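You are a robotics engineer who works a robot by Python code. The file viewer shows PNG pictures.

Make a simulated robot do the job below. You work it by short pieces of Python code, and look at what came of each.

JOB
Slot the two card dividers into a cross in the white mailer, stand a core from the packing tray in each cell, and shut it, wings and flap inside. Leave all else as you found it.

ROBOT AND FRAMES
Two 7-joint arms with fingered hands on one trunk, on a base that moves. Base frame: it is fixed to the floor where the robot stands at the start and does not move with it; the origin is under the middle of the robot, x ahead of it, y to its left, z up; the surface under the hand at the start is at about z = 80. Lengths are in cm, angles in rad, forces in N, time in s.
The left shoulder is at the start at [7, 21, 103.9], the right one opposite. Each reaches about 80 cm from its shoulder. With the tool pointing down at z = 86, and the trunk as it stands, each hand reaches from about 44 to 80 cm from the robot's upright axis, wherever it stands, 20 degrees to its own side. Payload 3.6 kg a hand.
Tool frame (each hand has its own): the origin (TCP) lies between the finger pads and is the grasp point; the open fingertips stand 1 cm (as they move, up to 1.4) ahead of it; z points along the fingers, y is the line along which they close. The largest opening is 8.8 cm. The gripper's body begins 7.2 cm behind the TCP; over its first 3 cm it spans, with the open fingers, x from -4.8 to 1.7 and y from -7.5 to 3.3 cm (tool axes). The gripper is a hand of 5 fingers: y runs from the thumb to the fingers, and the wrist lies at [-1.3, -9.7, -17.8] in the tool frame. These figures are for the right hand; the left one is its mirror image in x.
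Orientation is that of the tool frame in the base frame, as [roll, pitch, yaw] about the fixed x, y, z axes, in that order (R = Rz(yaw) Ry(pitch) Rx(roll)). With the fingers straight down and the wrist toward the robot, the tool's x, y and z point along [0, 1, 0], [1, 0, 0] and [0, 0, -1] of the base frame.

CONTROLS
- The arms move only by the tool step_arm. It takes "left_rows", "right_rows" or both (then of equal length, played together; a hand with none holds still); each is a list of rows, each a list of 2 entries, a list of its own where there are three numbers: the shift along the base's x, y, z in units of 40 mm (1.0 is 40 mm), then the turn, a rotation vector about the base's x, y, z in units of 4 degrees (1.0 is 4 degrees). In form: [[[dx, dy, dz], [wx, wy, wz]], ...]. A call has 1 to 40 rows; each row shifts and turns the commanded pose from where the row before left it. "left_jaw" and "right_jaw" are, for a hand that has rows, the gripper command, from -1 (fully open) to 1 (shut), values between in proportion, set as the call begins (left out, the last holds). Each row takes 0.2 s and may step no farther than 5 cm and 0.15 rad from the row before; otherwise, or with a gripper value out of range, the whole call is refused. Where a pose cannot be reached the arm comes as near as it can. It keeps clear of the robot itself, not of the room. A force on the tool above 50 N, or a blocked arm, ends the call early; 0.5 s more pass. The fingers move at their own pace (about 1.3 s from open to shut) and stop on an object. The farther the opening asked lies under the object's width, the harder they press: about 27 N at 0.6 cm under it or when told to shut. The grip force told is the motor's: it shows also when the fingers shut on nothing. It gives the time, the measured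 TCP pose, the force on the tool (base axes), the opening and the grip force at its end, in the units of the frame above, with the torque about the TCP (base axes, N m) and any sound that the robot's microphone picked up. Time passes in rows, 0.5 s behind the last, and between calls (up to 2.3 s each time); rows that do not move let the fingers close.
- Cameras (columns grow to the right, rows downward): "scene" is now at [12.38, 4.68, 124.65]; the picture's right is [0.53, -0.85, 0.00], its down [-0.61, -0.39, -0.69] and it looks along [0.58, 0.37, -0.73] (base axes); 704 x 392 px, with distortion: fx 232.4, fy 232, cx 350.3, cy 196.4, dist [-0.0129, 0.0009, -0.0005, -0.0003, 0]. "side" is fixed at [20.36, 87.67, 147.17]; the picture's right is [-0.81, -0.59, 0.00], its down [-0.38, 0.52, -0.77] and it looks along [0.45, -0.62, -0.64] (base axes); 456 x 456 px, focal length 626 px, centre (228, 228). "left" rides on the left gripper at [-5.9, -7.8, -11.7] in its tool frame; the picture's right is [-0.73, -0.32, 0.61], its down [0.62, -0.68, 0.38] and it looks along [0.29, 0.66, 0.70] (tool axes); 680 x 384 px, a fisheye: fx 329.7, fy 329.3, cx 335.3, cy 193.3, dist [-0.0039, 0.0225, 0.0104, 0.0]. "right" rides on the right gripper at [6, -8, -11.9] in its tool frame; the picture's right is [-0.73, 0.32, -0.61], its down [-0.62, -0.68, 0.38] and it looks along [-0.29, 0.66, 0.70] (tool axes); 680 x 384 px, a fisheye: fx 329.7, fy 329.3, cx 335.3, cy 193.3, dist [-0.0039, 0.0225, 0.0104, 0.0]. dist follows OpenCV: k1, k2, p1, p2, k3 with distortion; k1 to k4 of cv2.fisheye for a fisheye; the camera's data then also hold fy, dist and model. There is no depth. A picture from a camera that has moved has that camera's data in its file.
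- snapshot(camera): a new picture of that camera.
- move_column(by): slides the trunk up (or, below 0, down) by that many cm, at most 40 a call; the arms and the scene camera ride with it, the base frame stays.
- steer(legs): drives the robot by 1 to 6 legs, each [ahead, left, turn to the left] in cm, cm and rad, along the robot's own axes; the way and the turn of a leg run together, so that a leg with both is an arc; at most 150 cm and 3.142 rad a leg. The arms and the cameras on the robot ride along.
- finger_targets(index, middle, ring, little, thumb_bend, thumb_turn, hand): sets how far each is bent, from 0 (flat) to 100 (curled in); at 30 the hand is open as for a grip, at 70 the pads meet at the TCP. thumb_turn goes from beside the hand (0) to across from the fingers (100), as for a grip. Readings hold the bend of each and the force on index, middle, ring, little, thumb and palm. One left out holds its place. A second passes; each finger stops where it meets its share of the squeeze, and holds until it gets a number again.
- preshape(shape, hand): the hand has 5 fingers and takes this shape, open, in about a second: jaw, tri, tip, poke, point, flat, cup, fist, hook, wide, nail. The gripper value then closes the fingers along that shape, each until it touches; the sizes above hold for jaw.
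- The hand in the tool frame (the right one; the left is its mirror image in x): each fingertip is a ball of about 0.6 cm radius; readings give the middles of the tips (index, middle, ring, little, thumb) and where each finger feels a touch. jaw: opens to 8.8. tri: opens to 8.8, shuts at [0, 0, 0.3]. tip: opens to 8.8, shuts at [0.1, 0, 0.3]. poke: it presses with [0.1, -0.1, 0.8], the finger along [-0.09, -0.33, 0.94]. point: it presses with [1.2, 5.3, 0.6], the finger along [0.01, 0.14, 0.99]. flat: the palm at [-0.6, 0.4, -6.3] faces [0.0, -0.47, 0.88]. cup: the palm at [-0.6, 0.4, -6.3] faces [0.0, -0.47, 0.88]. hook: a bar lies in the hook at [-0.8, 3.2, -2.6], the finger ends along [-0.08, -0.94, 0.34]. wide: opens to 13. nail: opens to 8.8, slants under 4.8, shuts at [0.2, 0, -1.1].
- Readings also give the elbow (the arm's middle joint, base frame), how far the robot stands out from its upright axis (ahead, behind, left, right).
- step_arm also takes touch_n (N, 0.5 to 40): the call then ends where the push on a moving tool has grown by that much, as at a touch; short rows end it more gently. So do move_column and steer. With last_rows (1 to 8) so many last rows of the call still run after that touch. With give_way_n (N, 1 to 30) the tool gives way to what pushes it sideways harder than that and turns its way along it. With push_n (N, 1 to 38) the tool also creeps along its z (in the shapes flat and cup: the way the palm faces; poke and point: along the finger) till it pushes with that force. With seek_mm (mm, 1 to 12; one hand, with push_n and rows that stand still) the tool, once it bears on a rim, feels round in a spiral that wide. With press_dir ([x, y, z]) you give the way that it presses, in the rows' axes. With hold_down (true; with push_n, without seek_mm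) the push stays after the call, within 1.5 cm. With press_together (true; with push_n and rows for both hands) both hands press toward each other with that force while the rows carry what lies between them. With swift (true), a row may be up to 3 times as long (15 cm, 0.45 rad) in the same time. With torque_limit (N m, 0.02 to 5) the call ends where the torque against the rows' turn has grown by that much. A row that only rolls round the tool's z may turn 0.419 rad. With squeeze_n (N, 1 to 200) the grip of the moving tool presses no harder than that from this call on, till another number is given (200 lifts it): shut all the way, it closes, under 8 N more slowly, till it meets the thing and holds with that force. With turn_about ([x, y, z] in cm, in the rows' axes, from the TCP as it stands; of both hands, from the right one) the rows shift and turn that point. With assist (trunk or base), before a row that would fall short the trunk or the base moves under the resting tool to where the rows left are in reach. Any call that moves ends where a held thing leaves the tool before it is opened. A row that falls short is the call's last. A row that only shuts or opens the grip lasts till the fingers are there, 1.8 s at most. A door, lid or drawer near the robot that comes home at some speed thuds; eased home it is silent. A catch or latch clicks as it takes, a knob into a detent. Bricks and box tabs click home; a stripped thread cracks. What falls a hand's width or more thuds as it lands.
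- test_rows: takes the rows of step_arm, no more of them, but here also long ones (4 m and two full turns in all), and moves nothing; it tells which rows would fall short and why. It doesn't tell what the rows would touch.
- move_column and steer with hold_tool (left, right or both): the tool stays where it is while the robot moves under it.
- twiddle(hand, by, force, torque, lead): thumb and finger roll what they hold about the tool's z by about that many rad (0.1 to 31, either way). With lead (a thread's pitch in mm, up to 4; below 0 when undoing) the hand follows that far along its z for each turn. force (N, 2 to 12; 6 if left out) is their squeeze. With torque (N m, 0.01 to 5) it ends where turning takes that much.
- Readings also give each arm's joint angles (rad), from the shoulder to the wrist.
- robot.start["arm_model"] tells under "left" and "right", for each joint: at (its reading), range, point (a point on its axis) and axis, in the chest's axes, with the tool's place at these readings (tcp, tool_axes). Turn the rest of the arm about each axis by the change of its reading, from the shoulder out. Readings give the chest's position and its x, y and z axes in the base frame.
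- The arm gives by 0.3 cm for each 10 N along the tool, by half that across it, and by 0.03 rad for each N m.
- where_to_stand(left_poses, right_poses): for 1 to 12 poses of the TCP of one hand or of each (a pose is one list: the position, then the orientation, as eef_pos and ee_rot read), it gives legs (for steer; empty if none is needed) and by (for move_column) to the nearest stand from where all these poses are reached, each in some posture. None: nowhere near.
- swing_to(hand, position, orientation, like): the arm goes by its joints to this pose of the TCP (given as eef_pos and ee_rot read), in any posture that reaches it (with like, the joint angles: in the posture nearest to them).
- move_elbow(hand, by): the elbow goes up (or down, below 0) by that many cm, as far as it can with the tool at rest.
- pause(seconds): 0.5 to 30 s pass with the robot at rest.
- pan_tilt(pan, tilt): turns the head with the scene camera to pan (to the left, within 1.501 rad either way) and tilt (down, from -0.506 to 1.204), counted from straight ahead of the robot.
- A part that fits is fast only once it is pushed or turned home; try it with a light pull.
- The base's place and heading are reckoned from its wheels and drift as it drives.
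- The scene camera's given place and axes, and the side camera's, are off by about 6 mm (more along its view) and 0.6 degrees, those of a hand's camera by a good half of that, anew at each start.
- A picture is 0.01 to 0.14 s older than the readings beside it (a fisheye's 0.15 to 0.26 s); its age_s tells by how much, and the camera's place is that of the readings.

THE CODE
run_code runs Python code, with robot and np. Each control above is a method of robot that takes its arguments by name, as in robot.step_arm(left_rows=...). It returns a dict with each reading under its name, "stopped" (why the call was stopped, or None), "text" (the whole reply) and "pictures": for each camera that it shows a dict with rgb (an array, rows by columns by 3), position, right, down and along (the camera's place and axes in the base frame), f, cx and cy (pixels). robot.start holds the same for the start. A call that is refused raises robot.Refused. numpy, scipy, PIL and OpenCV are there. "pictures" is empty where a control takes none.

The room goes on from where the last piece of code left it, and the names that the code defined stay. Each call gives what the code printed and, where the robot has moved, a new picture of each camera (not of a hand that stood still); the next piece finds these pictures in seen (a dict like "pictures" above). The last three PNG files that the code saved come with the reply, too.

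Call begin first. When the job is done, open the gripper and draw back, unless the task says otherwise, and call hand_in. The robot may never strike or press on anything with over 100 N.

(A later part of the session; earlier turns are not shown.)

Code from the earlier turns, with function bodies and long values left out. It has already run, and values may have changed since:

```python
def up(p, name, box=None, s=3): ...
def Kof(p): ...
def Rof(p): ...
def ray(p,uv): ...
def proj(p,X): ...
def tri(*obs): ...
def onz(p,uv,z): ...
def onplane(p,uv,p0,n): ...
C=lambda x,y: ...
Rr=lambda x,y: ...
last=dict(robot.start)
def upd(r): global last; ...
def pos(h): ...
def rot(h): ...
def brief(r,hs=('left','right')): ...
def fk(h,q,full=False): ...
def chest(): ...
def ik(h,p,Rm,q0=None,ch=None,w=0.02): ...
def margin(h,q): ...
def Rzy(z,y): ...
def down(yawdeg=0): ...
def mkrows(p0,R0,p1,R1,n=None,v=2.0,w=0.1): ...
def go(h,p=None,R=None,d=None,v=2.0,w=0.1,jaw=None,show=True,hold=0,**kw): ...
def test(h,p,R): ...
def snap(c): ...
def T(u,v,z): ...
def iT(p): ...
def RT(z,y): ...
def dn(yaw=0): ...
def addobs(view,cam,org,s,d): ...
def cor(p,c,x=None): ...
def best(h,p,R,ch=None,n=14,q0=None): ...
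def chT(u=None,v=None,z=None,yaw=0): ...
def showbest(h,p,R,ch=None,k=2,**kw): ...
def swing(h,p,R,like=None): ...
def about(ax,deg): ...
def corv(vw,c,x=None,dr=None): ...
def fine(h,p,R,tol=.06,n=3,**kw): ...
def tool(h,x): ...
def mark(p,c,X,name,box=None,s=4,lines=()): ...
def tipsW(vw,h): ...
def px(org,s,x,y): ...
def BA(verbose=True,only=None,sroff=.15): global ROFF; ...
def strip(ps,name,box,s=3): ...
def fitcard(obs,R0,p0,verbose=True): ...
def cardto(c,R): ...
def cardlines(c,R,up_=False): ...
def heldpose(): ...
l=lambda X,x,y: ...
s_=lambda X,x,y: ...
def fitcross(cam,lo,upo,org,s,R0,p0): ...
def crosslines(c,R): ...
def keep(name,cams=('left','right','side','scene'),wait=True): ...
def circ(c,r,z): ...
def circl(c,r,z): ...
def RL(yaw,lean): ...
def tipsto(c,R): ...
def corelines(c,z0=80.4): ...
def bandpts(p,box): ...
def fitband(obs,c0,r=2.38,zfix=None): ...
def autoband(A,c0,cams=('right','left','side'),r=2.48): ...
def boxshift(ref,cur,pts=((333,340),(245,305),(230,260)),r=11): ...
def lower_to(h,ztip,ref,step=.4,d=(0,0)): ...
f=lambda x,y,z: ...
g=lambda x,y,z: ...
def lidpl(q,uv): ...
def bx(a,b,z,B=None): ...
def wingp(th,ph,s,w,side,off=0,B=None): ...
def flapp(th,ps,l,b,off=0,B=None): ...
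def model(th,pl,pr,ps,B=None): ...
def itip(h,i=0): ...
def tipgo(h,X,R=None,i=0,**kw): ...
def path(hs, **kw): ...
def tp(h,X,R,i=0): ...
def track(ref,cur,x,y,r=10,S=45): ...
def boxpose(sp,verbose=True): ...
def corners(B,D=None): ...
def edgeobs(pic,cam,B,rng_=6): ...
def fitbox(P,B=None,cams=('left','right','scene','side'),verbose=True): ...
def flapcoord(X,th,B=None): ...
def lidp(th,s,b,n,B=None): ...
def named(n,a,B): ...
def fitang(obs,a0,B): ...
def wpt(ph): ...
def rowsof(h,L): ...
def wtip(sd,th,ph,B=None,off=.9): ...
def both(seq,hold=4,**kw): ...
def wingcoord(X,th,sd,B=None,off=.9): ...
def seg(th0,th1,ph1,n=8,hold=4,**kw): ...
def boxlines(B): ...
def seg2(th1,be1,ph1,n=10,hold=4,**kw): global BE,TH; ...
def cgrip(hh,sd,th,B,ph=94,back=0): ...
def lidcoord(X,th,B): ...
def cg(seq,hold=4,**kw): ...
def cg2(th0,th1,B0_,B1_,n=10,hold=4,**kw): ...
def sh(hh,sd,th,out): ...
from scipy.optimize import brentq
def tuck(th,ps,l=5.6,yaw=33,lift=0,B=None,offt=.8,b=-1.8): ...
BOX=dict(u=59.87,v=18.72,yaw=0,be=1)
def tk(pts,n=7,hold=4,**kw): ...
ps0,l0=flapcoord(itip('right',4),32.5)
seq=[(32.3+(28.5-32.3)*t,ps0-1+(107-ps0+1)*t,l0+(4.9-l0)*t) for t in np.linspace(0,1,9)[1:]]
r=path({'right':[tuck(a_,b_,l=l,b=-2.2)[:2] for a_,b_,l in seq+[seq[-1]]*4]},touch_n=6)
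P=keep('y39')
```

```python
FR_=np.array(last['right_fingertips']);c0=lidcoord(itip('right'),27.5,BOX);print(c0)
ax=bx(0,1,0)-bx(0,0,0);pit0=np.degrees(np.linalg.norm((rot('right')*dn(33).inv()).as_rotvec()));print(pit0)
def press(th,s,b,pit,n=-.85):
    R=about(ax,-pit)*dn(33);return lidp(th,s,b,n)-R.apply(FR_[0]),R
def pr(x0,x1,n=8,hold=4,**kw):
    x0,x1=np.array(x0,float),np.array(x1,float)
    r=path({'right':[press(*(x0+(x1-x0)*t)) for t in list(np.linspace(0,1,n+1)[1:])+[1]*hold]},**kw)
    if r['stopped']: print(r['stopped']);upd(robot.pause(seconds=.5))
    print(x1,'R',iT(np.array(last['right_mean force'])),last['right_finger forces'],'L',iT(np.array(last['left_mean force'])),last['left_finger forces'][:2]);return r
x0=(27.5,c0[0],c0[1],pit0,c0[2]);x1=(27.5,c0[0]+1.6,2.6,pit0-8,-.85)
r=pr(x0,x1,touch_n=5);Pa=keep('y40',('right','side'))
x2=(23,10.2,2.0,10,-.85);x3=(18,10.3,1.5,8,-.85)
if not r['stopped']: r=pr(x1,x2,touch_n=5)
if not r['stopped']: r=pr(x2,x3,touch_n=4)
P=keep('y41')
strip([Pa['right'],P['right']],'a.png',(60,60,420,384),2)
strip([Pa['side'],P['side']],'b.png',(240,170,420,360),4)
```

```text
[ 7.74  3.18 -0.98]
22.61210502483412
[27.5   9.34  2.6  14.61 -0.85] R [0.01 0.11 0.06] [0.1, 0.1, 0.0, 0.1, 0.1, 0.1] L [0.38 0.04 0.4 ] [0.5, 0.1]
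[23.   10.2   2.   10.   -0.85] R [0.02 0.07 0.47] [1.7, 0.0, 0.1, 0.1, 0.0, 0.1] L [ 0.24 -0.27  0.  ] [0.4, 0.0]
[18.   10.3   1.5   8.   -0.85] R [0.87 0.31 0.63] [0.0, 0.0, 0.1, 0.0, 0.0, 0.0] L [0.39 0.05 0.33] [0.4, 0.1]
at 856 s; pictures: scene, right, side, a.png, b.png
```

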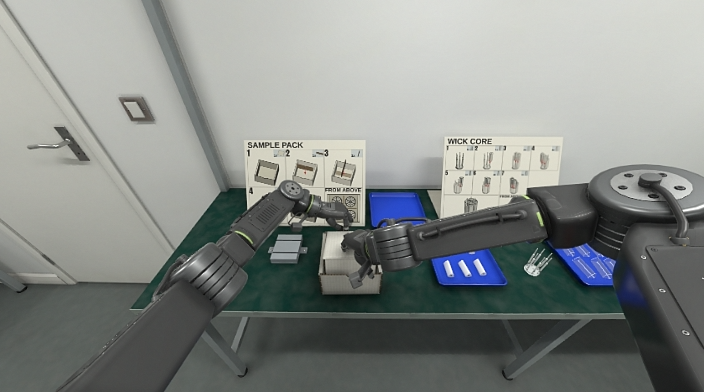

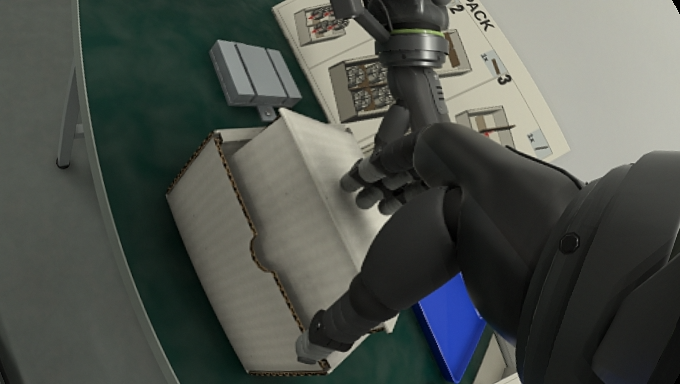

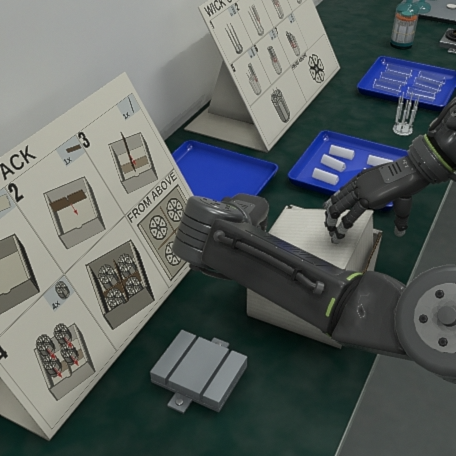

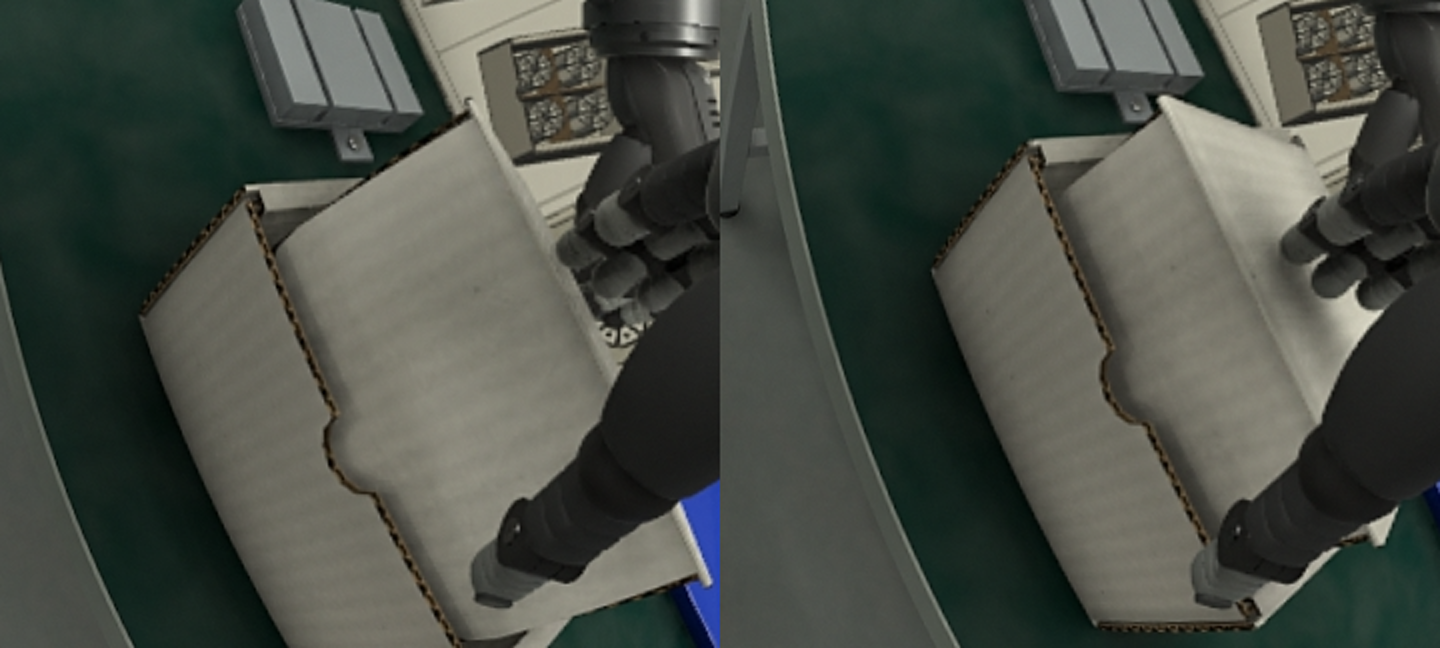

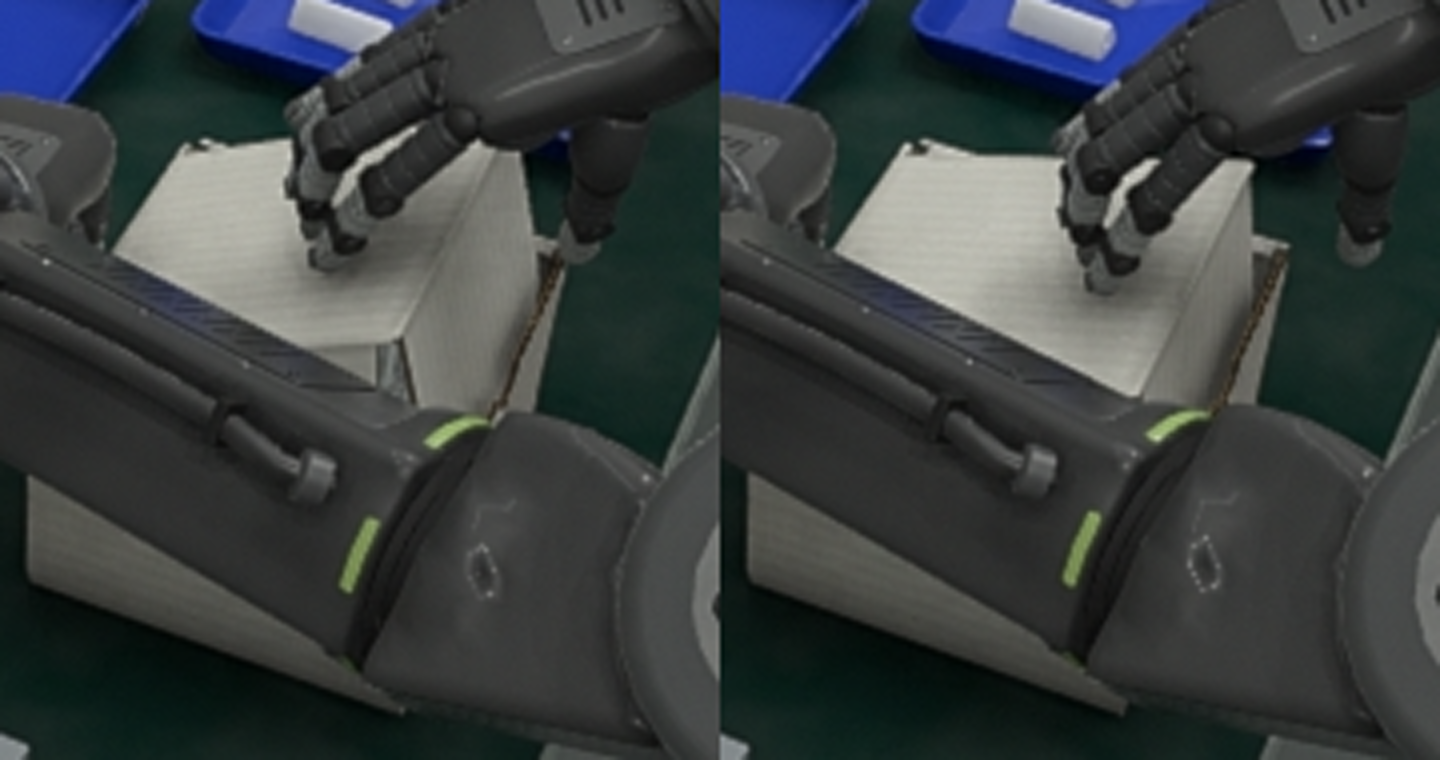

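```python
xs=[x3,(12,10.5,1.0,5,-.85),(7,10.6,.8,3,-.85),(3,10.7,.7,0,-.85)];ims=[]
for xa,xb in zip(xs[:-1],xs[1:]):
    r=pr(xa,xb,touch_n=4);ims.append(snap('right'));xl=xb
    if r['stopped'] or last['right_mean force'][2]>4: break
P=keep('y42');print(iT(itip('right')))
strip(ims,'a.png',(100,40,400,384),1.6)
up(P['side'],'b.png',(240,170,420,360),5)
up(P['left'],'c.png',None,1.5)
```

```text
[12.   10.5   1.    5.   -0.85] R [0.41 0.12 0.64] [0.5, 0.0, 0.0, 0.1, 0.1, 0.1] L [ 0.4   0.16 -0.18] [0.3, 0.0]
[ 7.   10.6   0.8   3.   -0.85] R [ 0.45 -0.12  1.23] [0.0, 1.1, 0.0, 0.0, 0.0, 0.1] L [ 0.26  0.24 -0.1 ] [0.3, 0.1]
[ 3.   10.7   0.7   0.   -0.85] R [-0.04  0.18  0.82] [0.1, 0.1, 0.0, 0.0, 0.0, 0.0] L [ 0.22 -0.03  0.13] [0.3, 0.0]
[49.2  19.41 90.97]
at 866 s; pictures: scene, right, side, a.png, b.png, c.png
```

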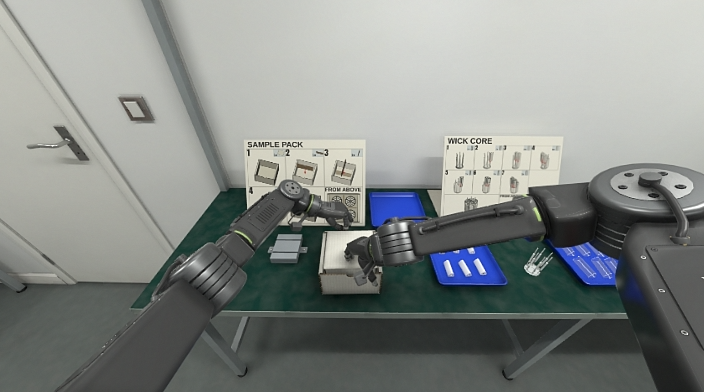

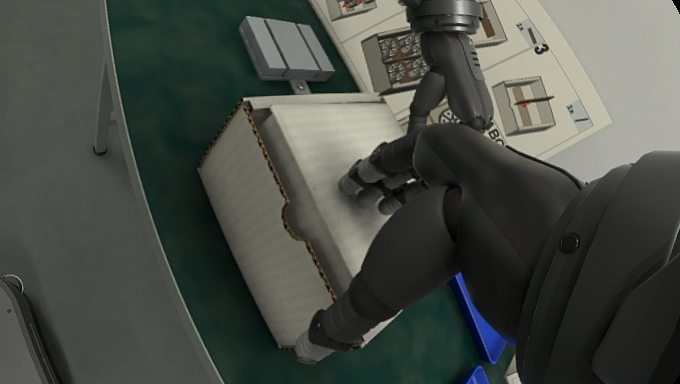

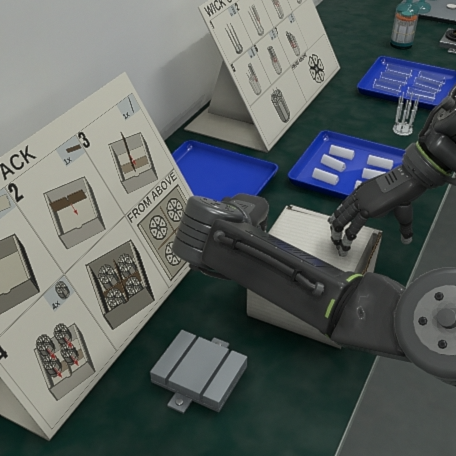

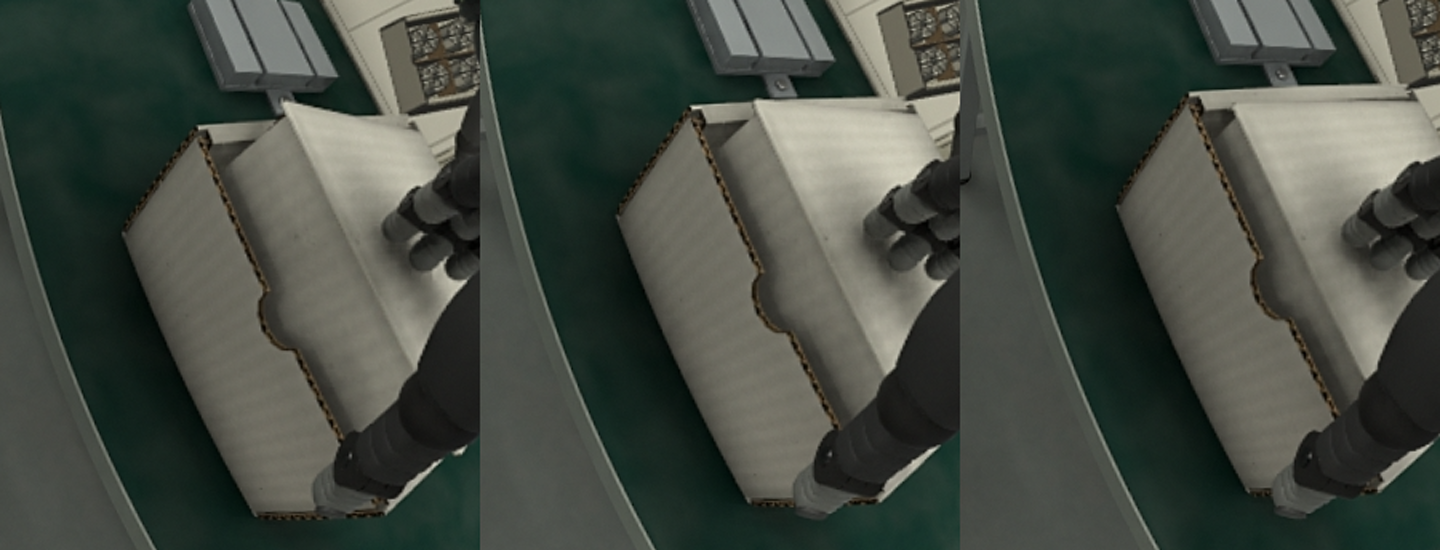

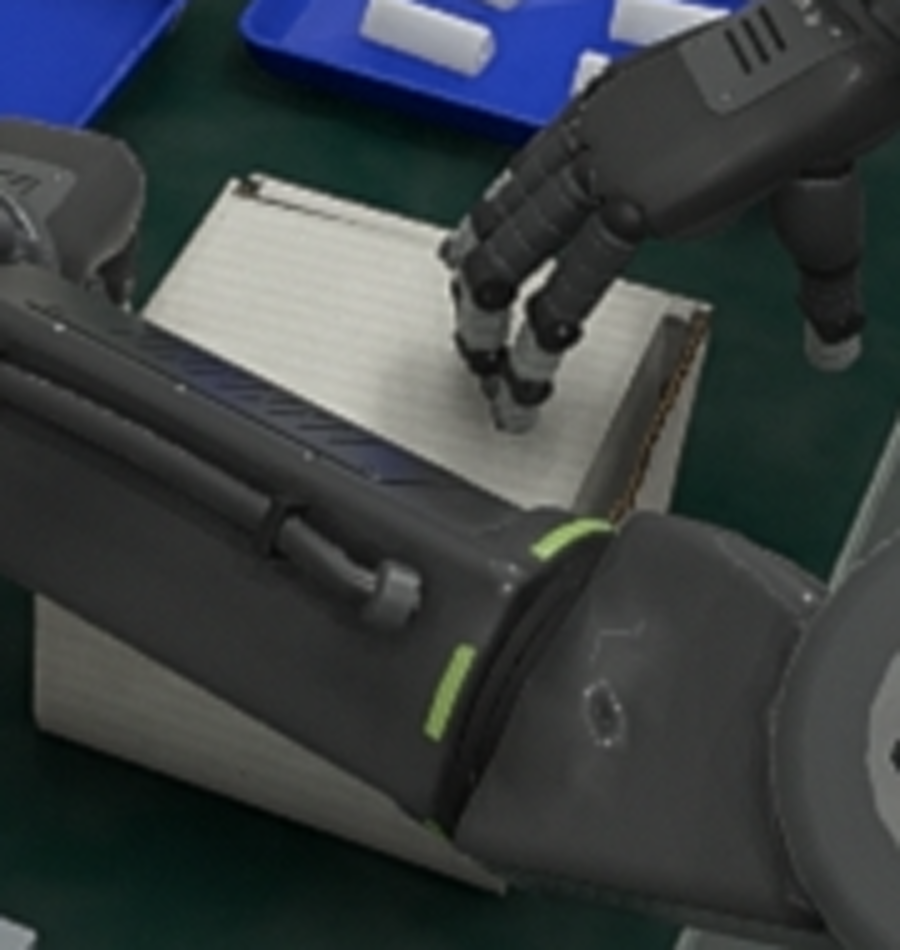

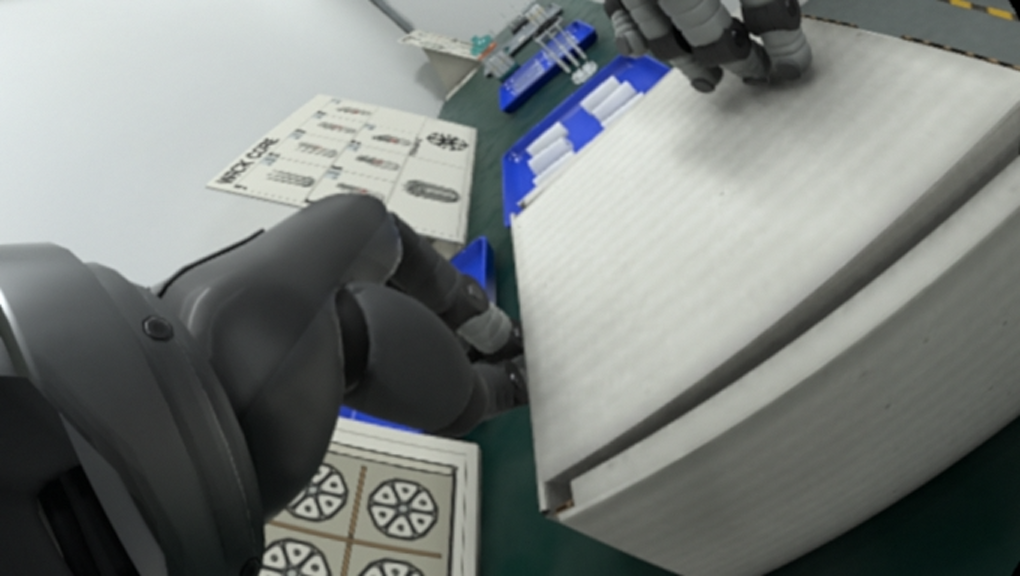

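```python
B=fitbox(P);FR_=np.array(last['right_fingertips']);print(FR_)
def fronthold(at,ztip=1.35,zt=-1.2):
    Xt=bx(at,-2.4,zt);Rf=lambda pit:about(ax,-pit)*dn(33)
    pit=brentq(lambda p:(Xt+Rf(p).apply(FR_[0]-FR_[4]))[2]-89.2-ztip,0,50);R=Rf(pit);return Xt-R.apply(FR_[4]),R
p,R=fronthold(-15.0,1.5);print([iT(p+R.apply(t)) for t in FR_])
go('right',d=T(0,0,.4),v=.3,show=False)
r=go('right',p,R,v=.4,w=.03,touch_n=4,show=False,hold=3);print(r['stopped'],r['right_finger forces'])
for at in(-14.7,-14.5,-14.35):
    p,R=fronthold(at,1.4);r=go('right',p,R,v=.15,touch_n=4,show=False,hold=4)
    print(iT(itip('right',4)),r['right_finger forces'],r.get('right_mean force'),'L',r['left_finger forces'][0],r.get('left_mean force'))
    if r['right_finger forces'][4]>.8 or r['stopped']: break
P=keep('y43')
up(P['right'],'a.png',(60,60,460,384),2.5);up(P['left'],'b.png',None,1.5);up(P['side'],'c.png',(240,170,420,360),5)
```

```text
box {'u': 59.96, 'v': 18.59, 'yaw': -0.82} n 98 rms 1.03
[[ 0.51  4.34  0.24]
 [-0.84  4.29  0.25]
 [-2.33  4.79  0.  ]
 [-3.82  5.13 -1.83]
 [-0.92 -4.88 -0.1 ]]
[array([51.29, 22.54, 90.7 ]), array([51.92, 21.38, 90.99]), array([52.92, 20.4 , 91.75]), array([53.12, 19.34, 93.87]), array([44.87, 16.32, 88.  ])]
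None [0.1, 0.0, 0.0, 0.0, 0.1, 0.0]
[45.17 16.23 88.04] [0.0, 0.0, 0.0, 0.0, 0.1, 0.0] [-0.12, 0.41, 0.5] L 0.3 [0.28, 0.06, 0.39]
[45.2  16.41 87.56] [0.3, 0.1, 0.0, 0.1, 0.0, 0.0] [-0.53, 0.28, 0.9] L 0.3 [0.59, -0.07, 0.25]
[45.33 17.01 87.76] [0.1, 0.0, 0.0, 0.1, 0.6, 0.0] [-1.17, -1.24, -0.13] L 1.1 [1.24, 0.48, 0.02]
at 876 s; pictures: scene, right, side, a.png, b.png, c.png
```

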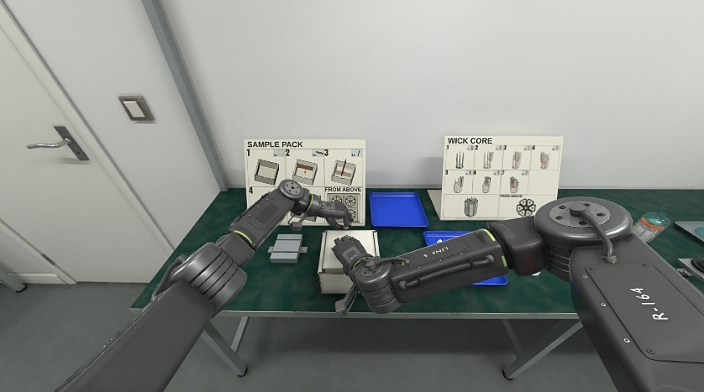

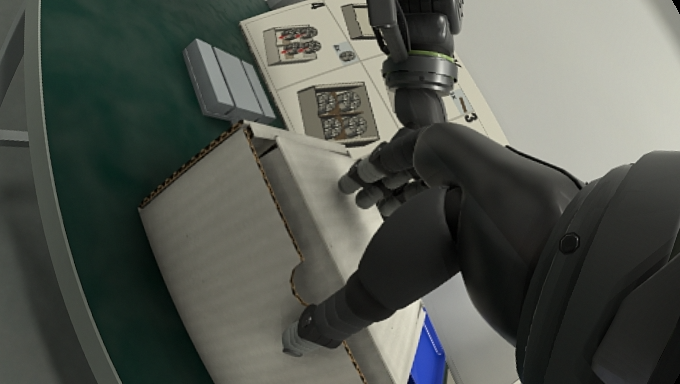

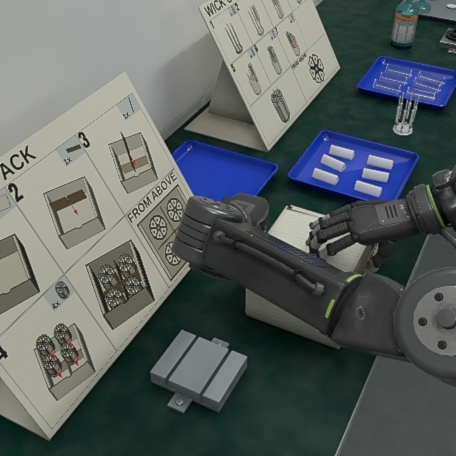

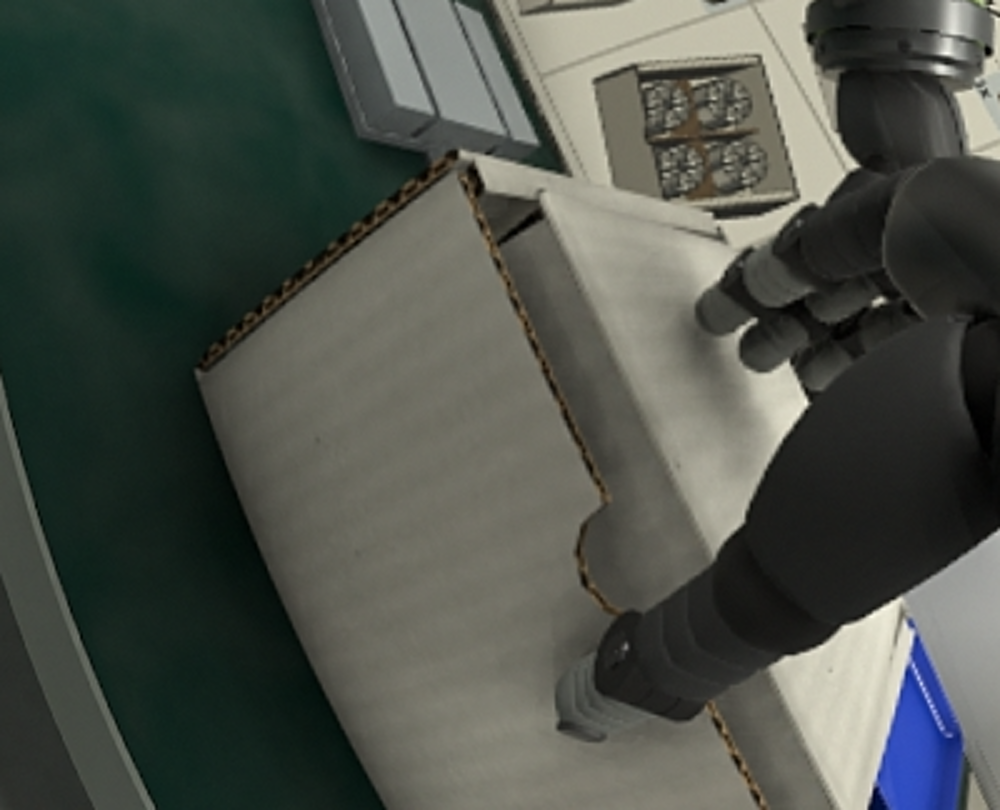

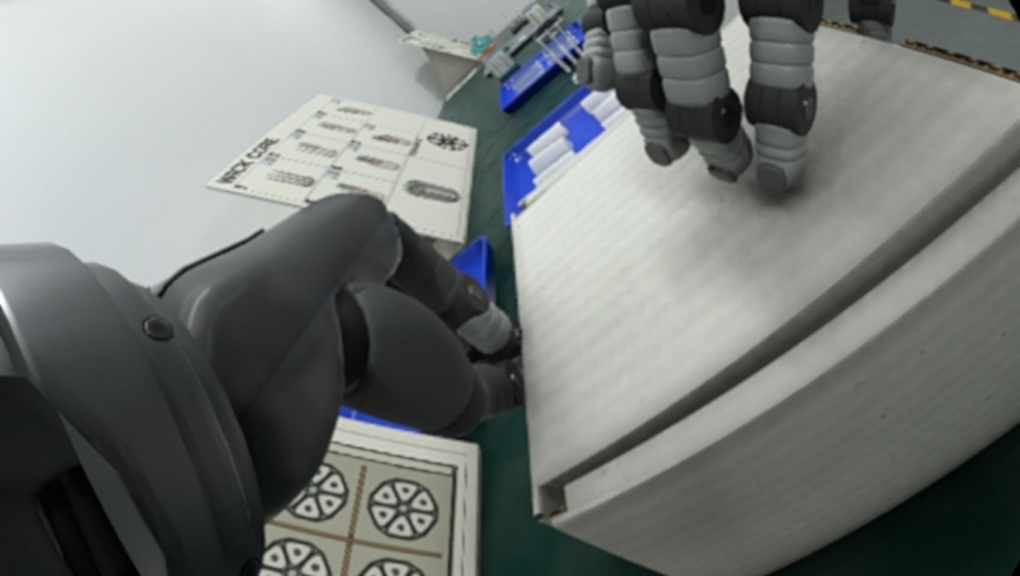

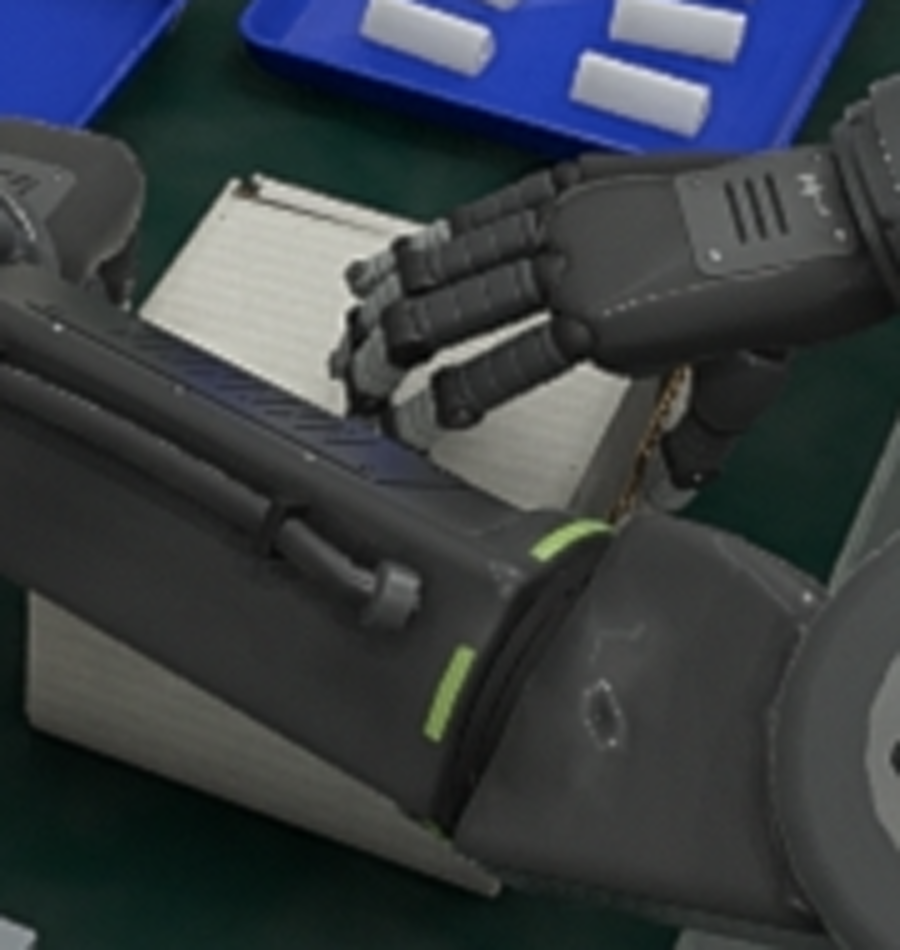

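```python
ims=[P['left']]
for i in range(5):
    r=go('right',d=T(.2,0,0),v=.1,touch_n=3,show=False,hold=4)
    if r['stopped']: upd(robot.pause(seconds=.5))
    ims.append(snap('left'))
    print(iT(pos('right')),last['right_finger forces'],iT(np.array(last['right_mean force'])),'L',last['left_finger forces'][0],iT(np.array(last['left_mean force'])),r['stopped'])
    if last['left_mean force'][0]>2.5 or r['stopped']: break
P=keep('y44')
strip(ims,'b.png',(330,290,420,370),3)
up(P['right'],'a.png',(60,60,460,384),2.5);up(P['side'],'c.png',(240,170,420,360),5)
```

```text
[49.04 19.85 89.42] [0.0, 0.0, 0.1, 0.0, 1.7, 0.1] [-2.22 -0.56  0.47] L 1.3 [1.48 0.61 0.53] None
[49.21 19.89 89.52] [0.0, 0.1, 0.0, 0.0, 2.1, 0.0] [-2.16 -0.3   0.36] L 1.5 [1.63 0.12 0.53] None
[49.36 19.99 89.39] [0.1, 0.0, 0.0, 0.0, 2.6, 0.0] [-3.17  0.76  0.62] L 1.6 [1.94 0.3  0.47] None
[49.58 19.84 89.5 ] [0.1, 0.0, 0.1, 0.0, 2.5, 0.0] [-2.64  0.15 -0.02] L 1.9 [2.32 0.29 0.71] None
[49.74 19.89 89.36] [0.0, 0.1, 0.0, 0.0, 4.2, 0.0] [-4.3  -1.15 -0.55] L 2.2 [2.77 0.35 0.68] None
at 885 s; pictures: scene, right, side, b.png, a.png, c.png
```

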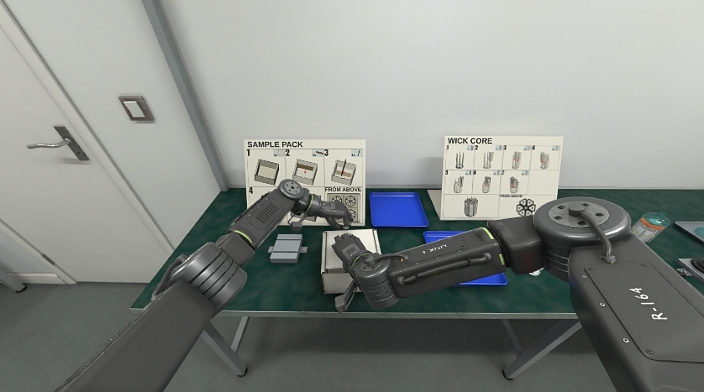

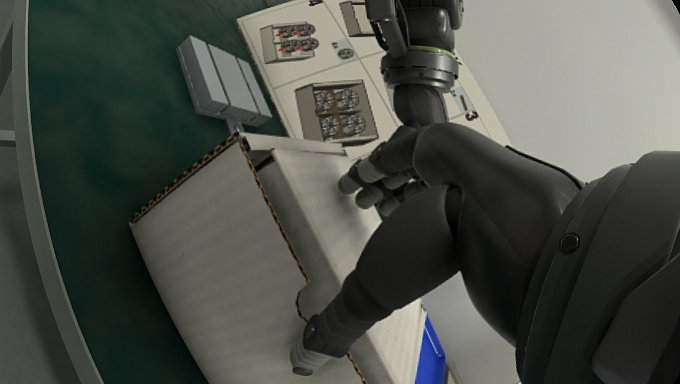

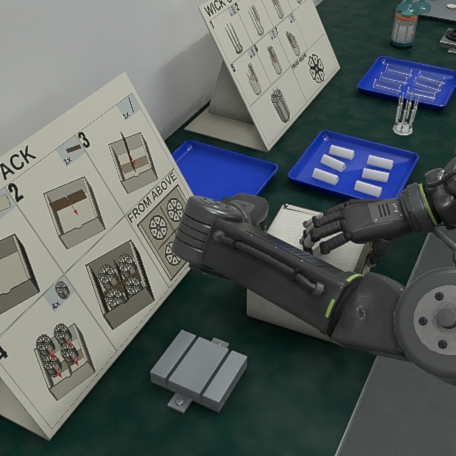

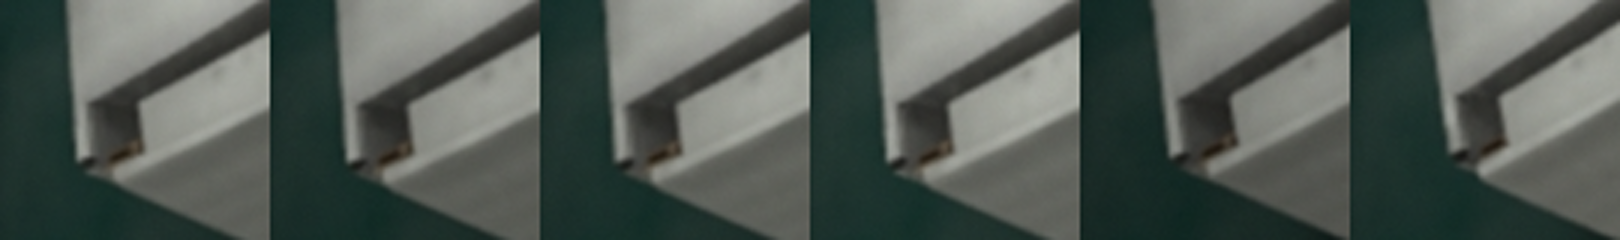

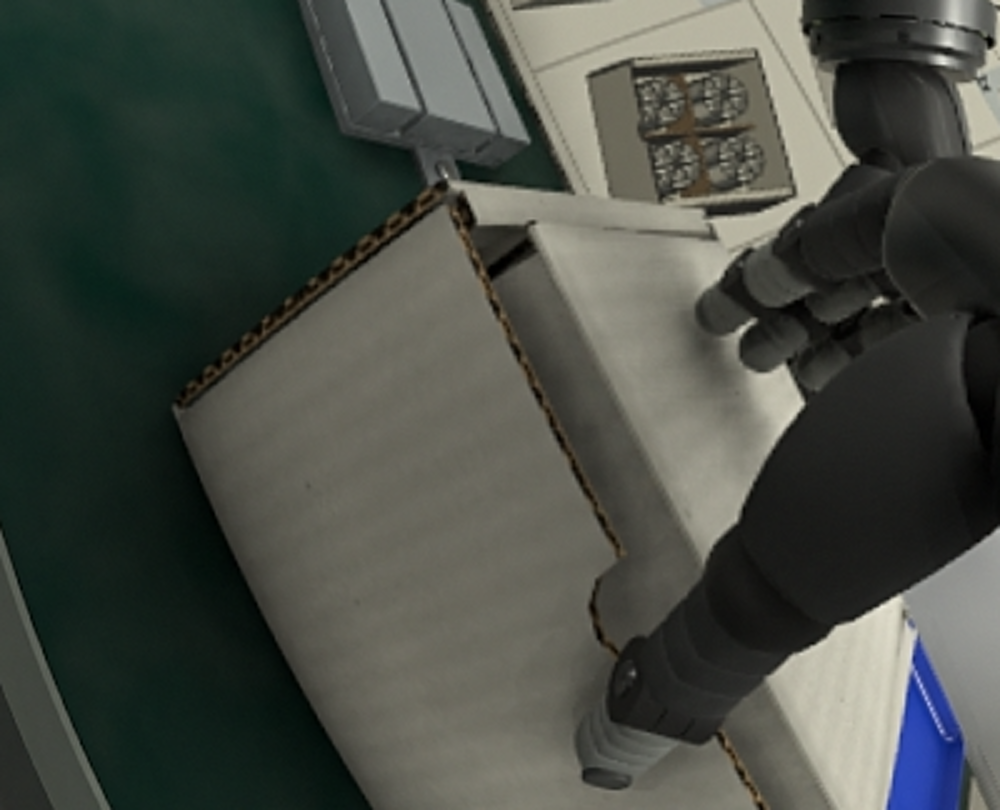

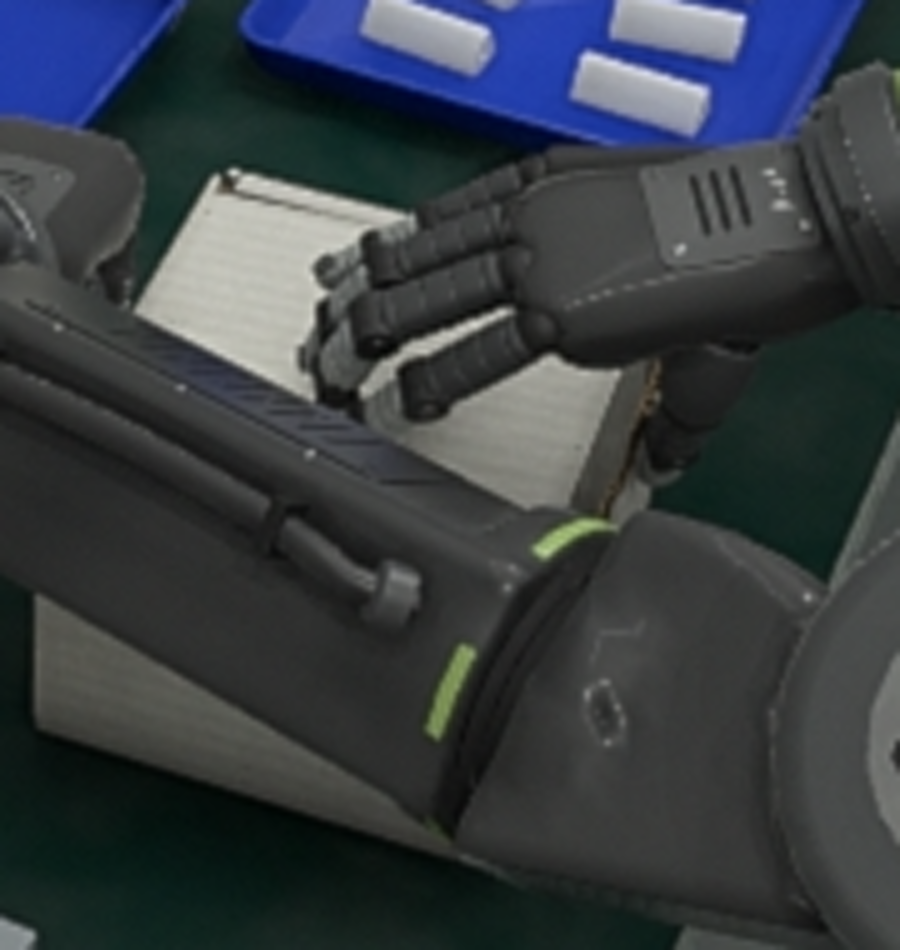

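```python
r=robot.pause(seconds=5)
print(r['text'])
print(BOX)
```

```text
clock: 890.1
left_eef_pos: [57.46, 30.7, 88.36]
left_ee_rot: [2.794, -0.011, 0.282]
left_force: [1.5, 1.5, 2.2]
left_mean force: [2.71, 1.26, 0.85]
left_wrist_torque: [0.0, 0.0, 0.0]
left_opening: 0.0
left_grip_force: 9.9
left_shape: jaw
left_bend: [70.0, 71.0, 71.0, 71.0, 70.0, 100.0]
left_finger forces: [2.1, 0.1, 0.0, 0.1, 0.1, 0.0]
left_fingertips: [[-0.54, 0.24, 0.26], [0.97, 0.16, 0.29], [2.29, 0.19, -0.05], [3.61, 0.36, -0.99], [0.1, -0.15, 0.05]]
left_touch: [[-1.02, 0.52, -0.79], -, -, -, -]
left_joint angles: [1.143, 0.147, -0.915, 0.553, 1.845, -1.185, -1.428]
left_elbow: [25.44, 46.71, 106.22]
right_eef_pos: [45.55, 28.22, 89.36]
right_ee_rot: [2.774, 0.23, 2.278]
right_force: [-3.5, -1.8, -0.6]
right_mean force: [-3.75, -1.51, -0.69]
right_wrist_torque: [0.0, 0.0, -0.13]
right_opening: 8.39
right_grip_force: 2.1
right_shape: fingers
right_bend: [36.0, 36.0, 32.0, 25.0, 26.0, 96.0]
right_finger forces: [0.1, 0.0, 0.1, 0.1, 3.7, 0.0]
right_fingertips: [[0.6, 4.32, 0.36], [-0.84, 4.29, 0.25], [-2.33, 4.79, 0.0], [-3.82, 5.13, -1.83], [-0.69, -5.5, -0.23]]
right_touch: [-, -, -, -, [-0.99, -5.07, -0.01]]
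right_joint angles: [1.538, 0.422, -2.03, 1.967, 0.182, -1.065, 1.513]
right_elbow: [34.96, -6.89, 115.17]
trunk travel left (down, up): [-70.9, 23.1]
robot x, y, heading: [-6.1, 17.84, 0.176]
stands out: [69.9, 26.7, 30.7, 38.1]
chest position: [-5.64, 17.68, 117.33]
chest axes: [[0.9848, 0.1739, -0.0034], [-0.1739, 0.9848, 0.0001], [0.0034, 0.0005, 1.0]]
head pan, tilt: [0.002, 0.648]
{'u': 59.87, 'v': 18.72, 'yaw': 0, 'be': 1}
at 890 s; pictures: scene, side
```

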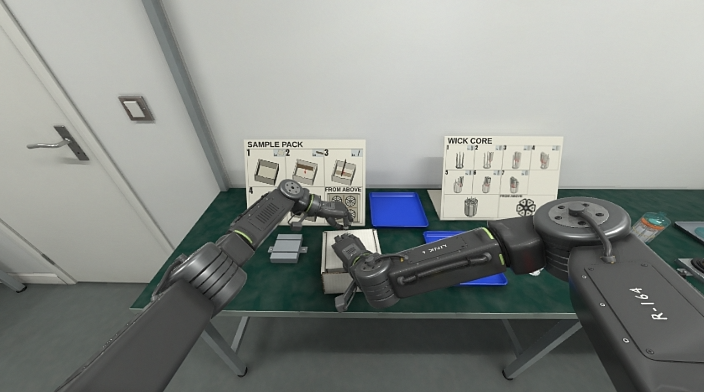

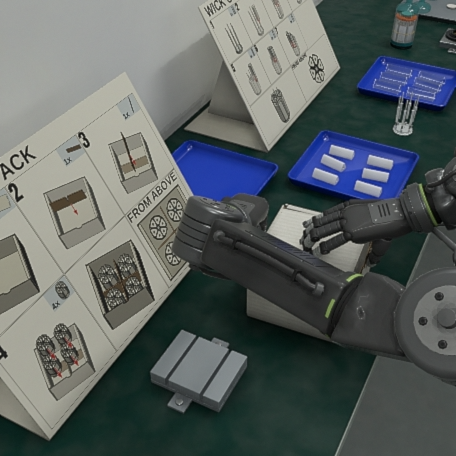

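```python
upd(robot.pause(seconds=8))
d=T(-1.3,0,0)-T(0,0,0)
r=go('right',d=d+np.array([0,0,.3]),v=.4,hold=2)
r=go('right',d=np.array([0,0,4.])+(T(-1.0,0,0)-T(0,0,0)),v=1,hold=2)
P=keep('z1')
print(last['left_mean force'],last['left_finger forces'])
up(P['right'],'a.png',s=2);up(P['left'],'b.png',s=2);up(P['scene'],'c.png',box=(290,200,420,320),s=7)
```

```text
t 899.4 stopped: None
  right p [44.37, 27.96, 89.76] rpy [2.772, 0.233, 2.279] F [0.2, 0.5, -0.7] T [0.0, -0.02, -0.03] open 7.52 gf 0.0 ff [0.0, 0.0, 0.1, 0.1, 0.0, 0.1]
  + left_mean force [1.26, 0.24, 1.11]
  + left_touch [[-1.08, 0.44, -0.84], None, None, None, None]
  + right_mean force [-0.03, 0.07, -0.2]
  + right joints allow a turn about the tool's z of [0.349, -1.222]
t 900.9 stopped: None
  right p [43.27, 27.85, 93.71] rpy [2.773, 0.23, 2.279] F [0.0, 1.0, 0.0] T [-0.02, -0.01, 0.04] open 7.56 gf 0.0 ff [0.0, 0.0, 0.0, 0.0, 0.0, 0.1]
  + left_mean force [1.28, 0.41, 0.77]
  + left_touch [[-1.11, 0.53, -0.84], None, None, None, None]
  + right_mean force [0.33, 0.08, -0.46]
  + right joints allow a turn about the tool's z of [0.349, -1.222]
[1.42, 0.21, 0.7] [1.4, 0.1, 0.0, 0.0, 0.1, 0.0]
at 901 s; pictures: scene, right, side, a.png, b.png, c.png
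```

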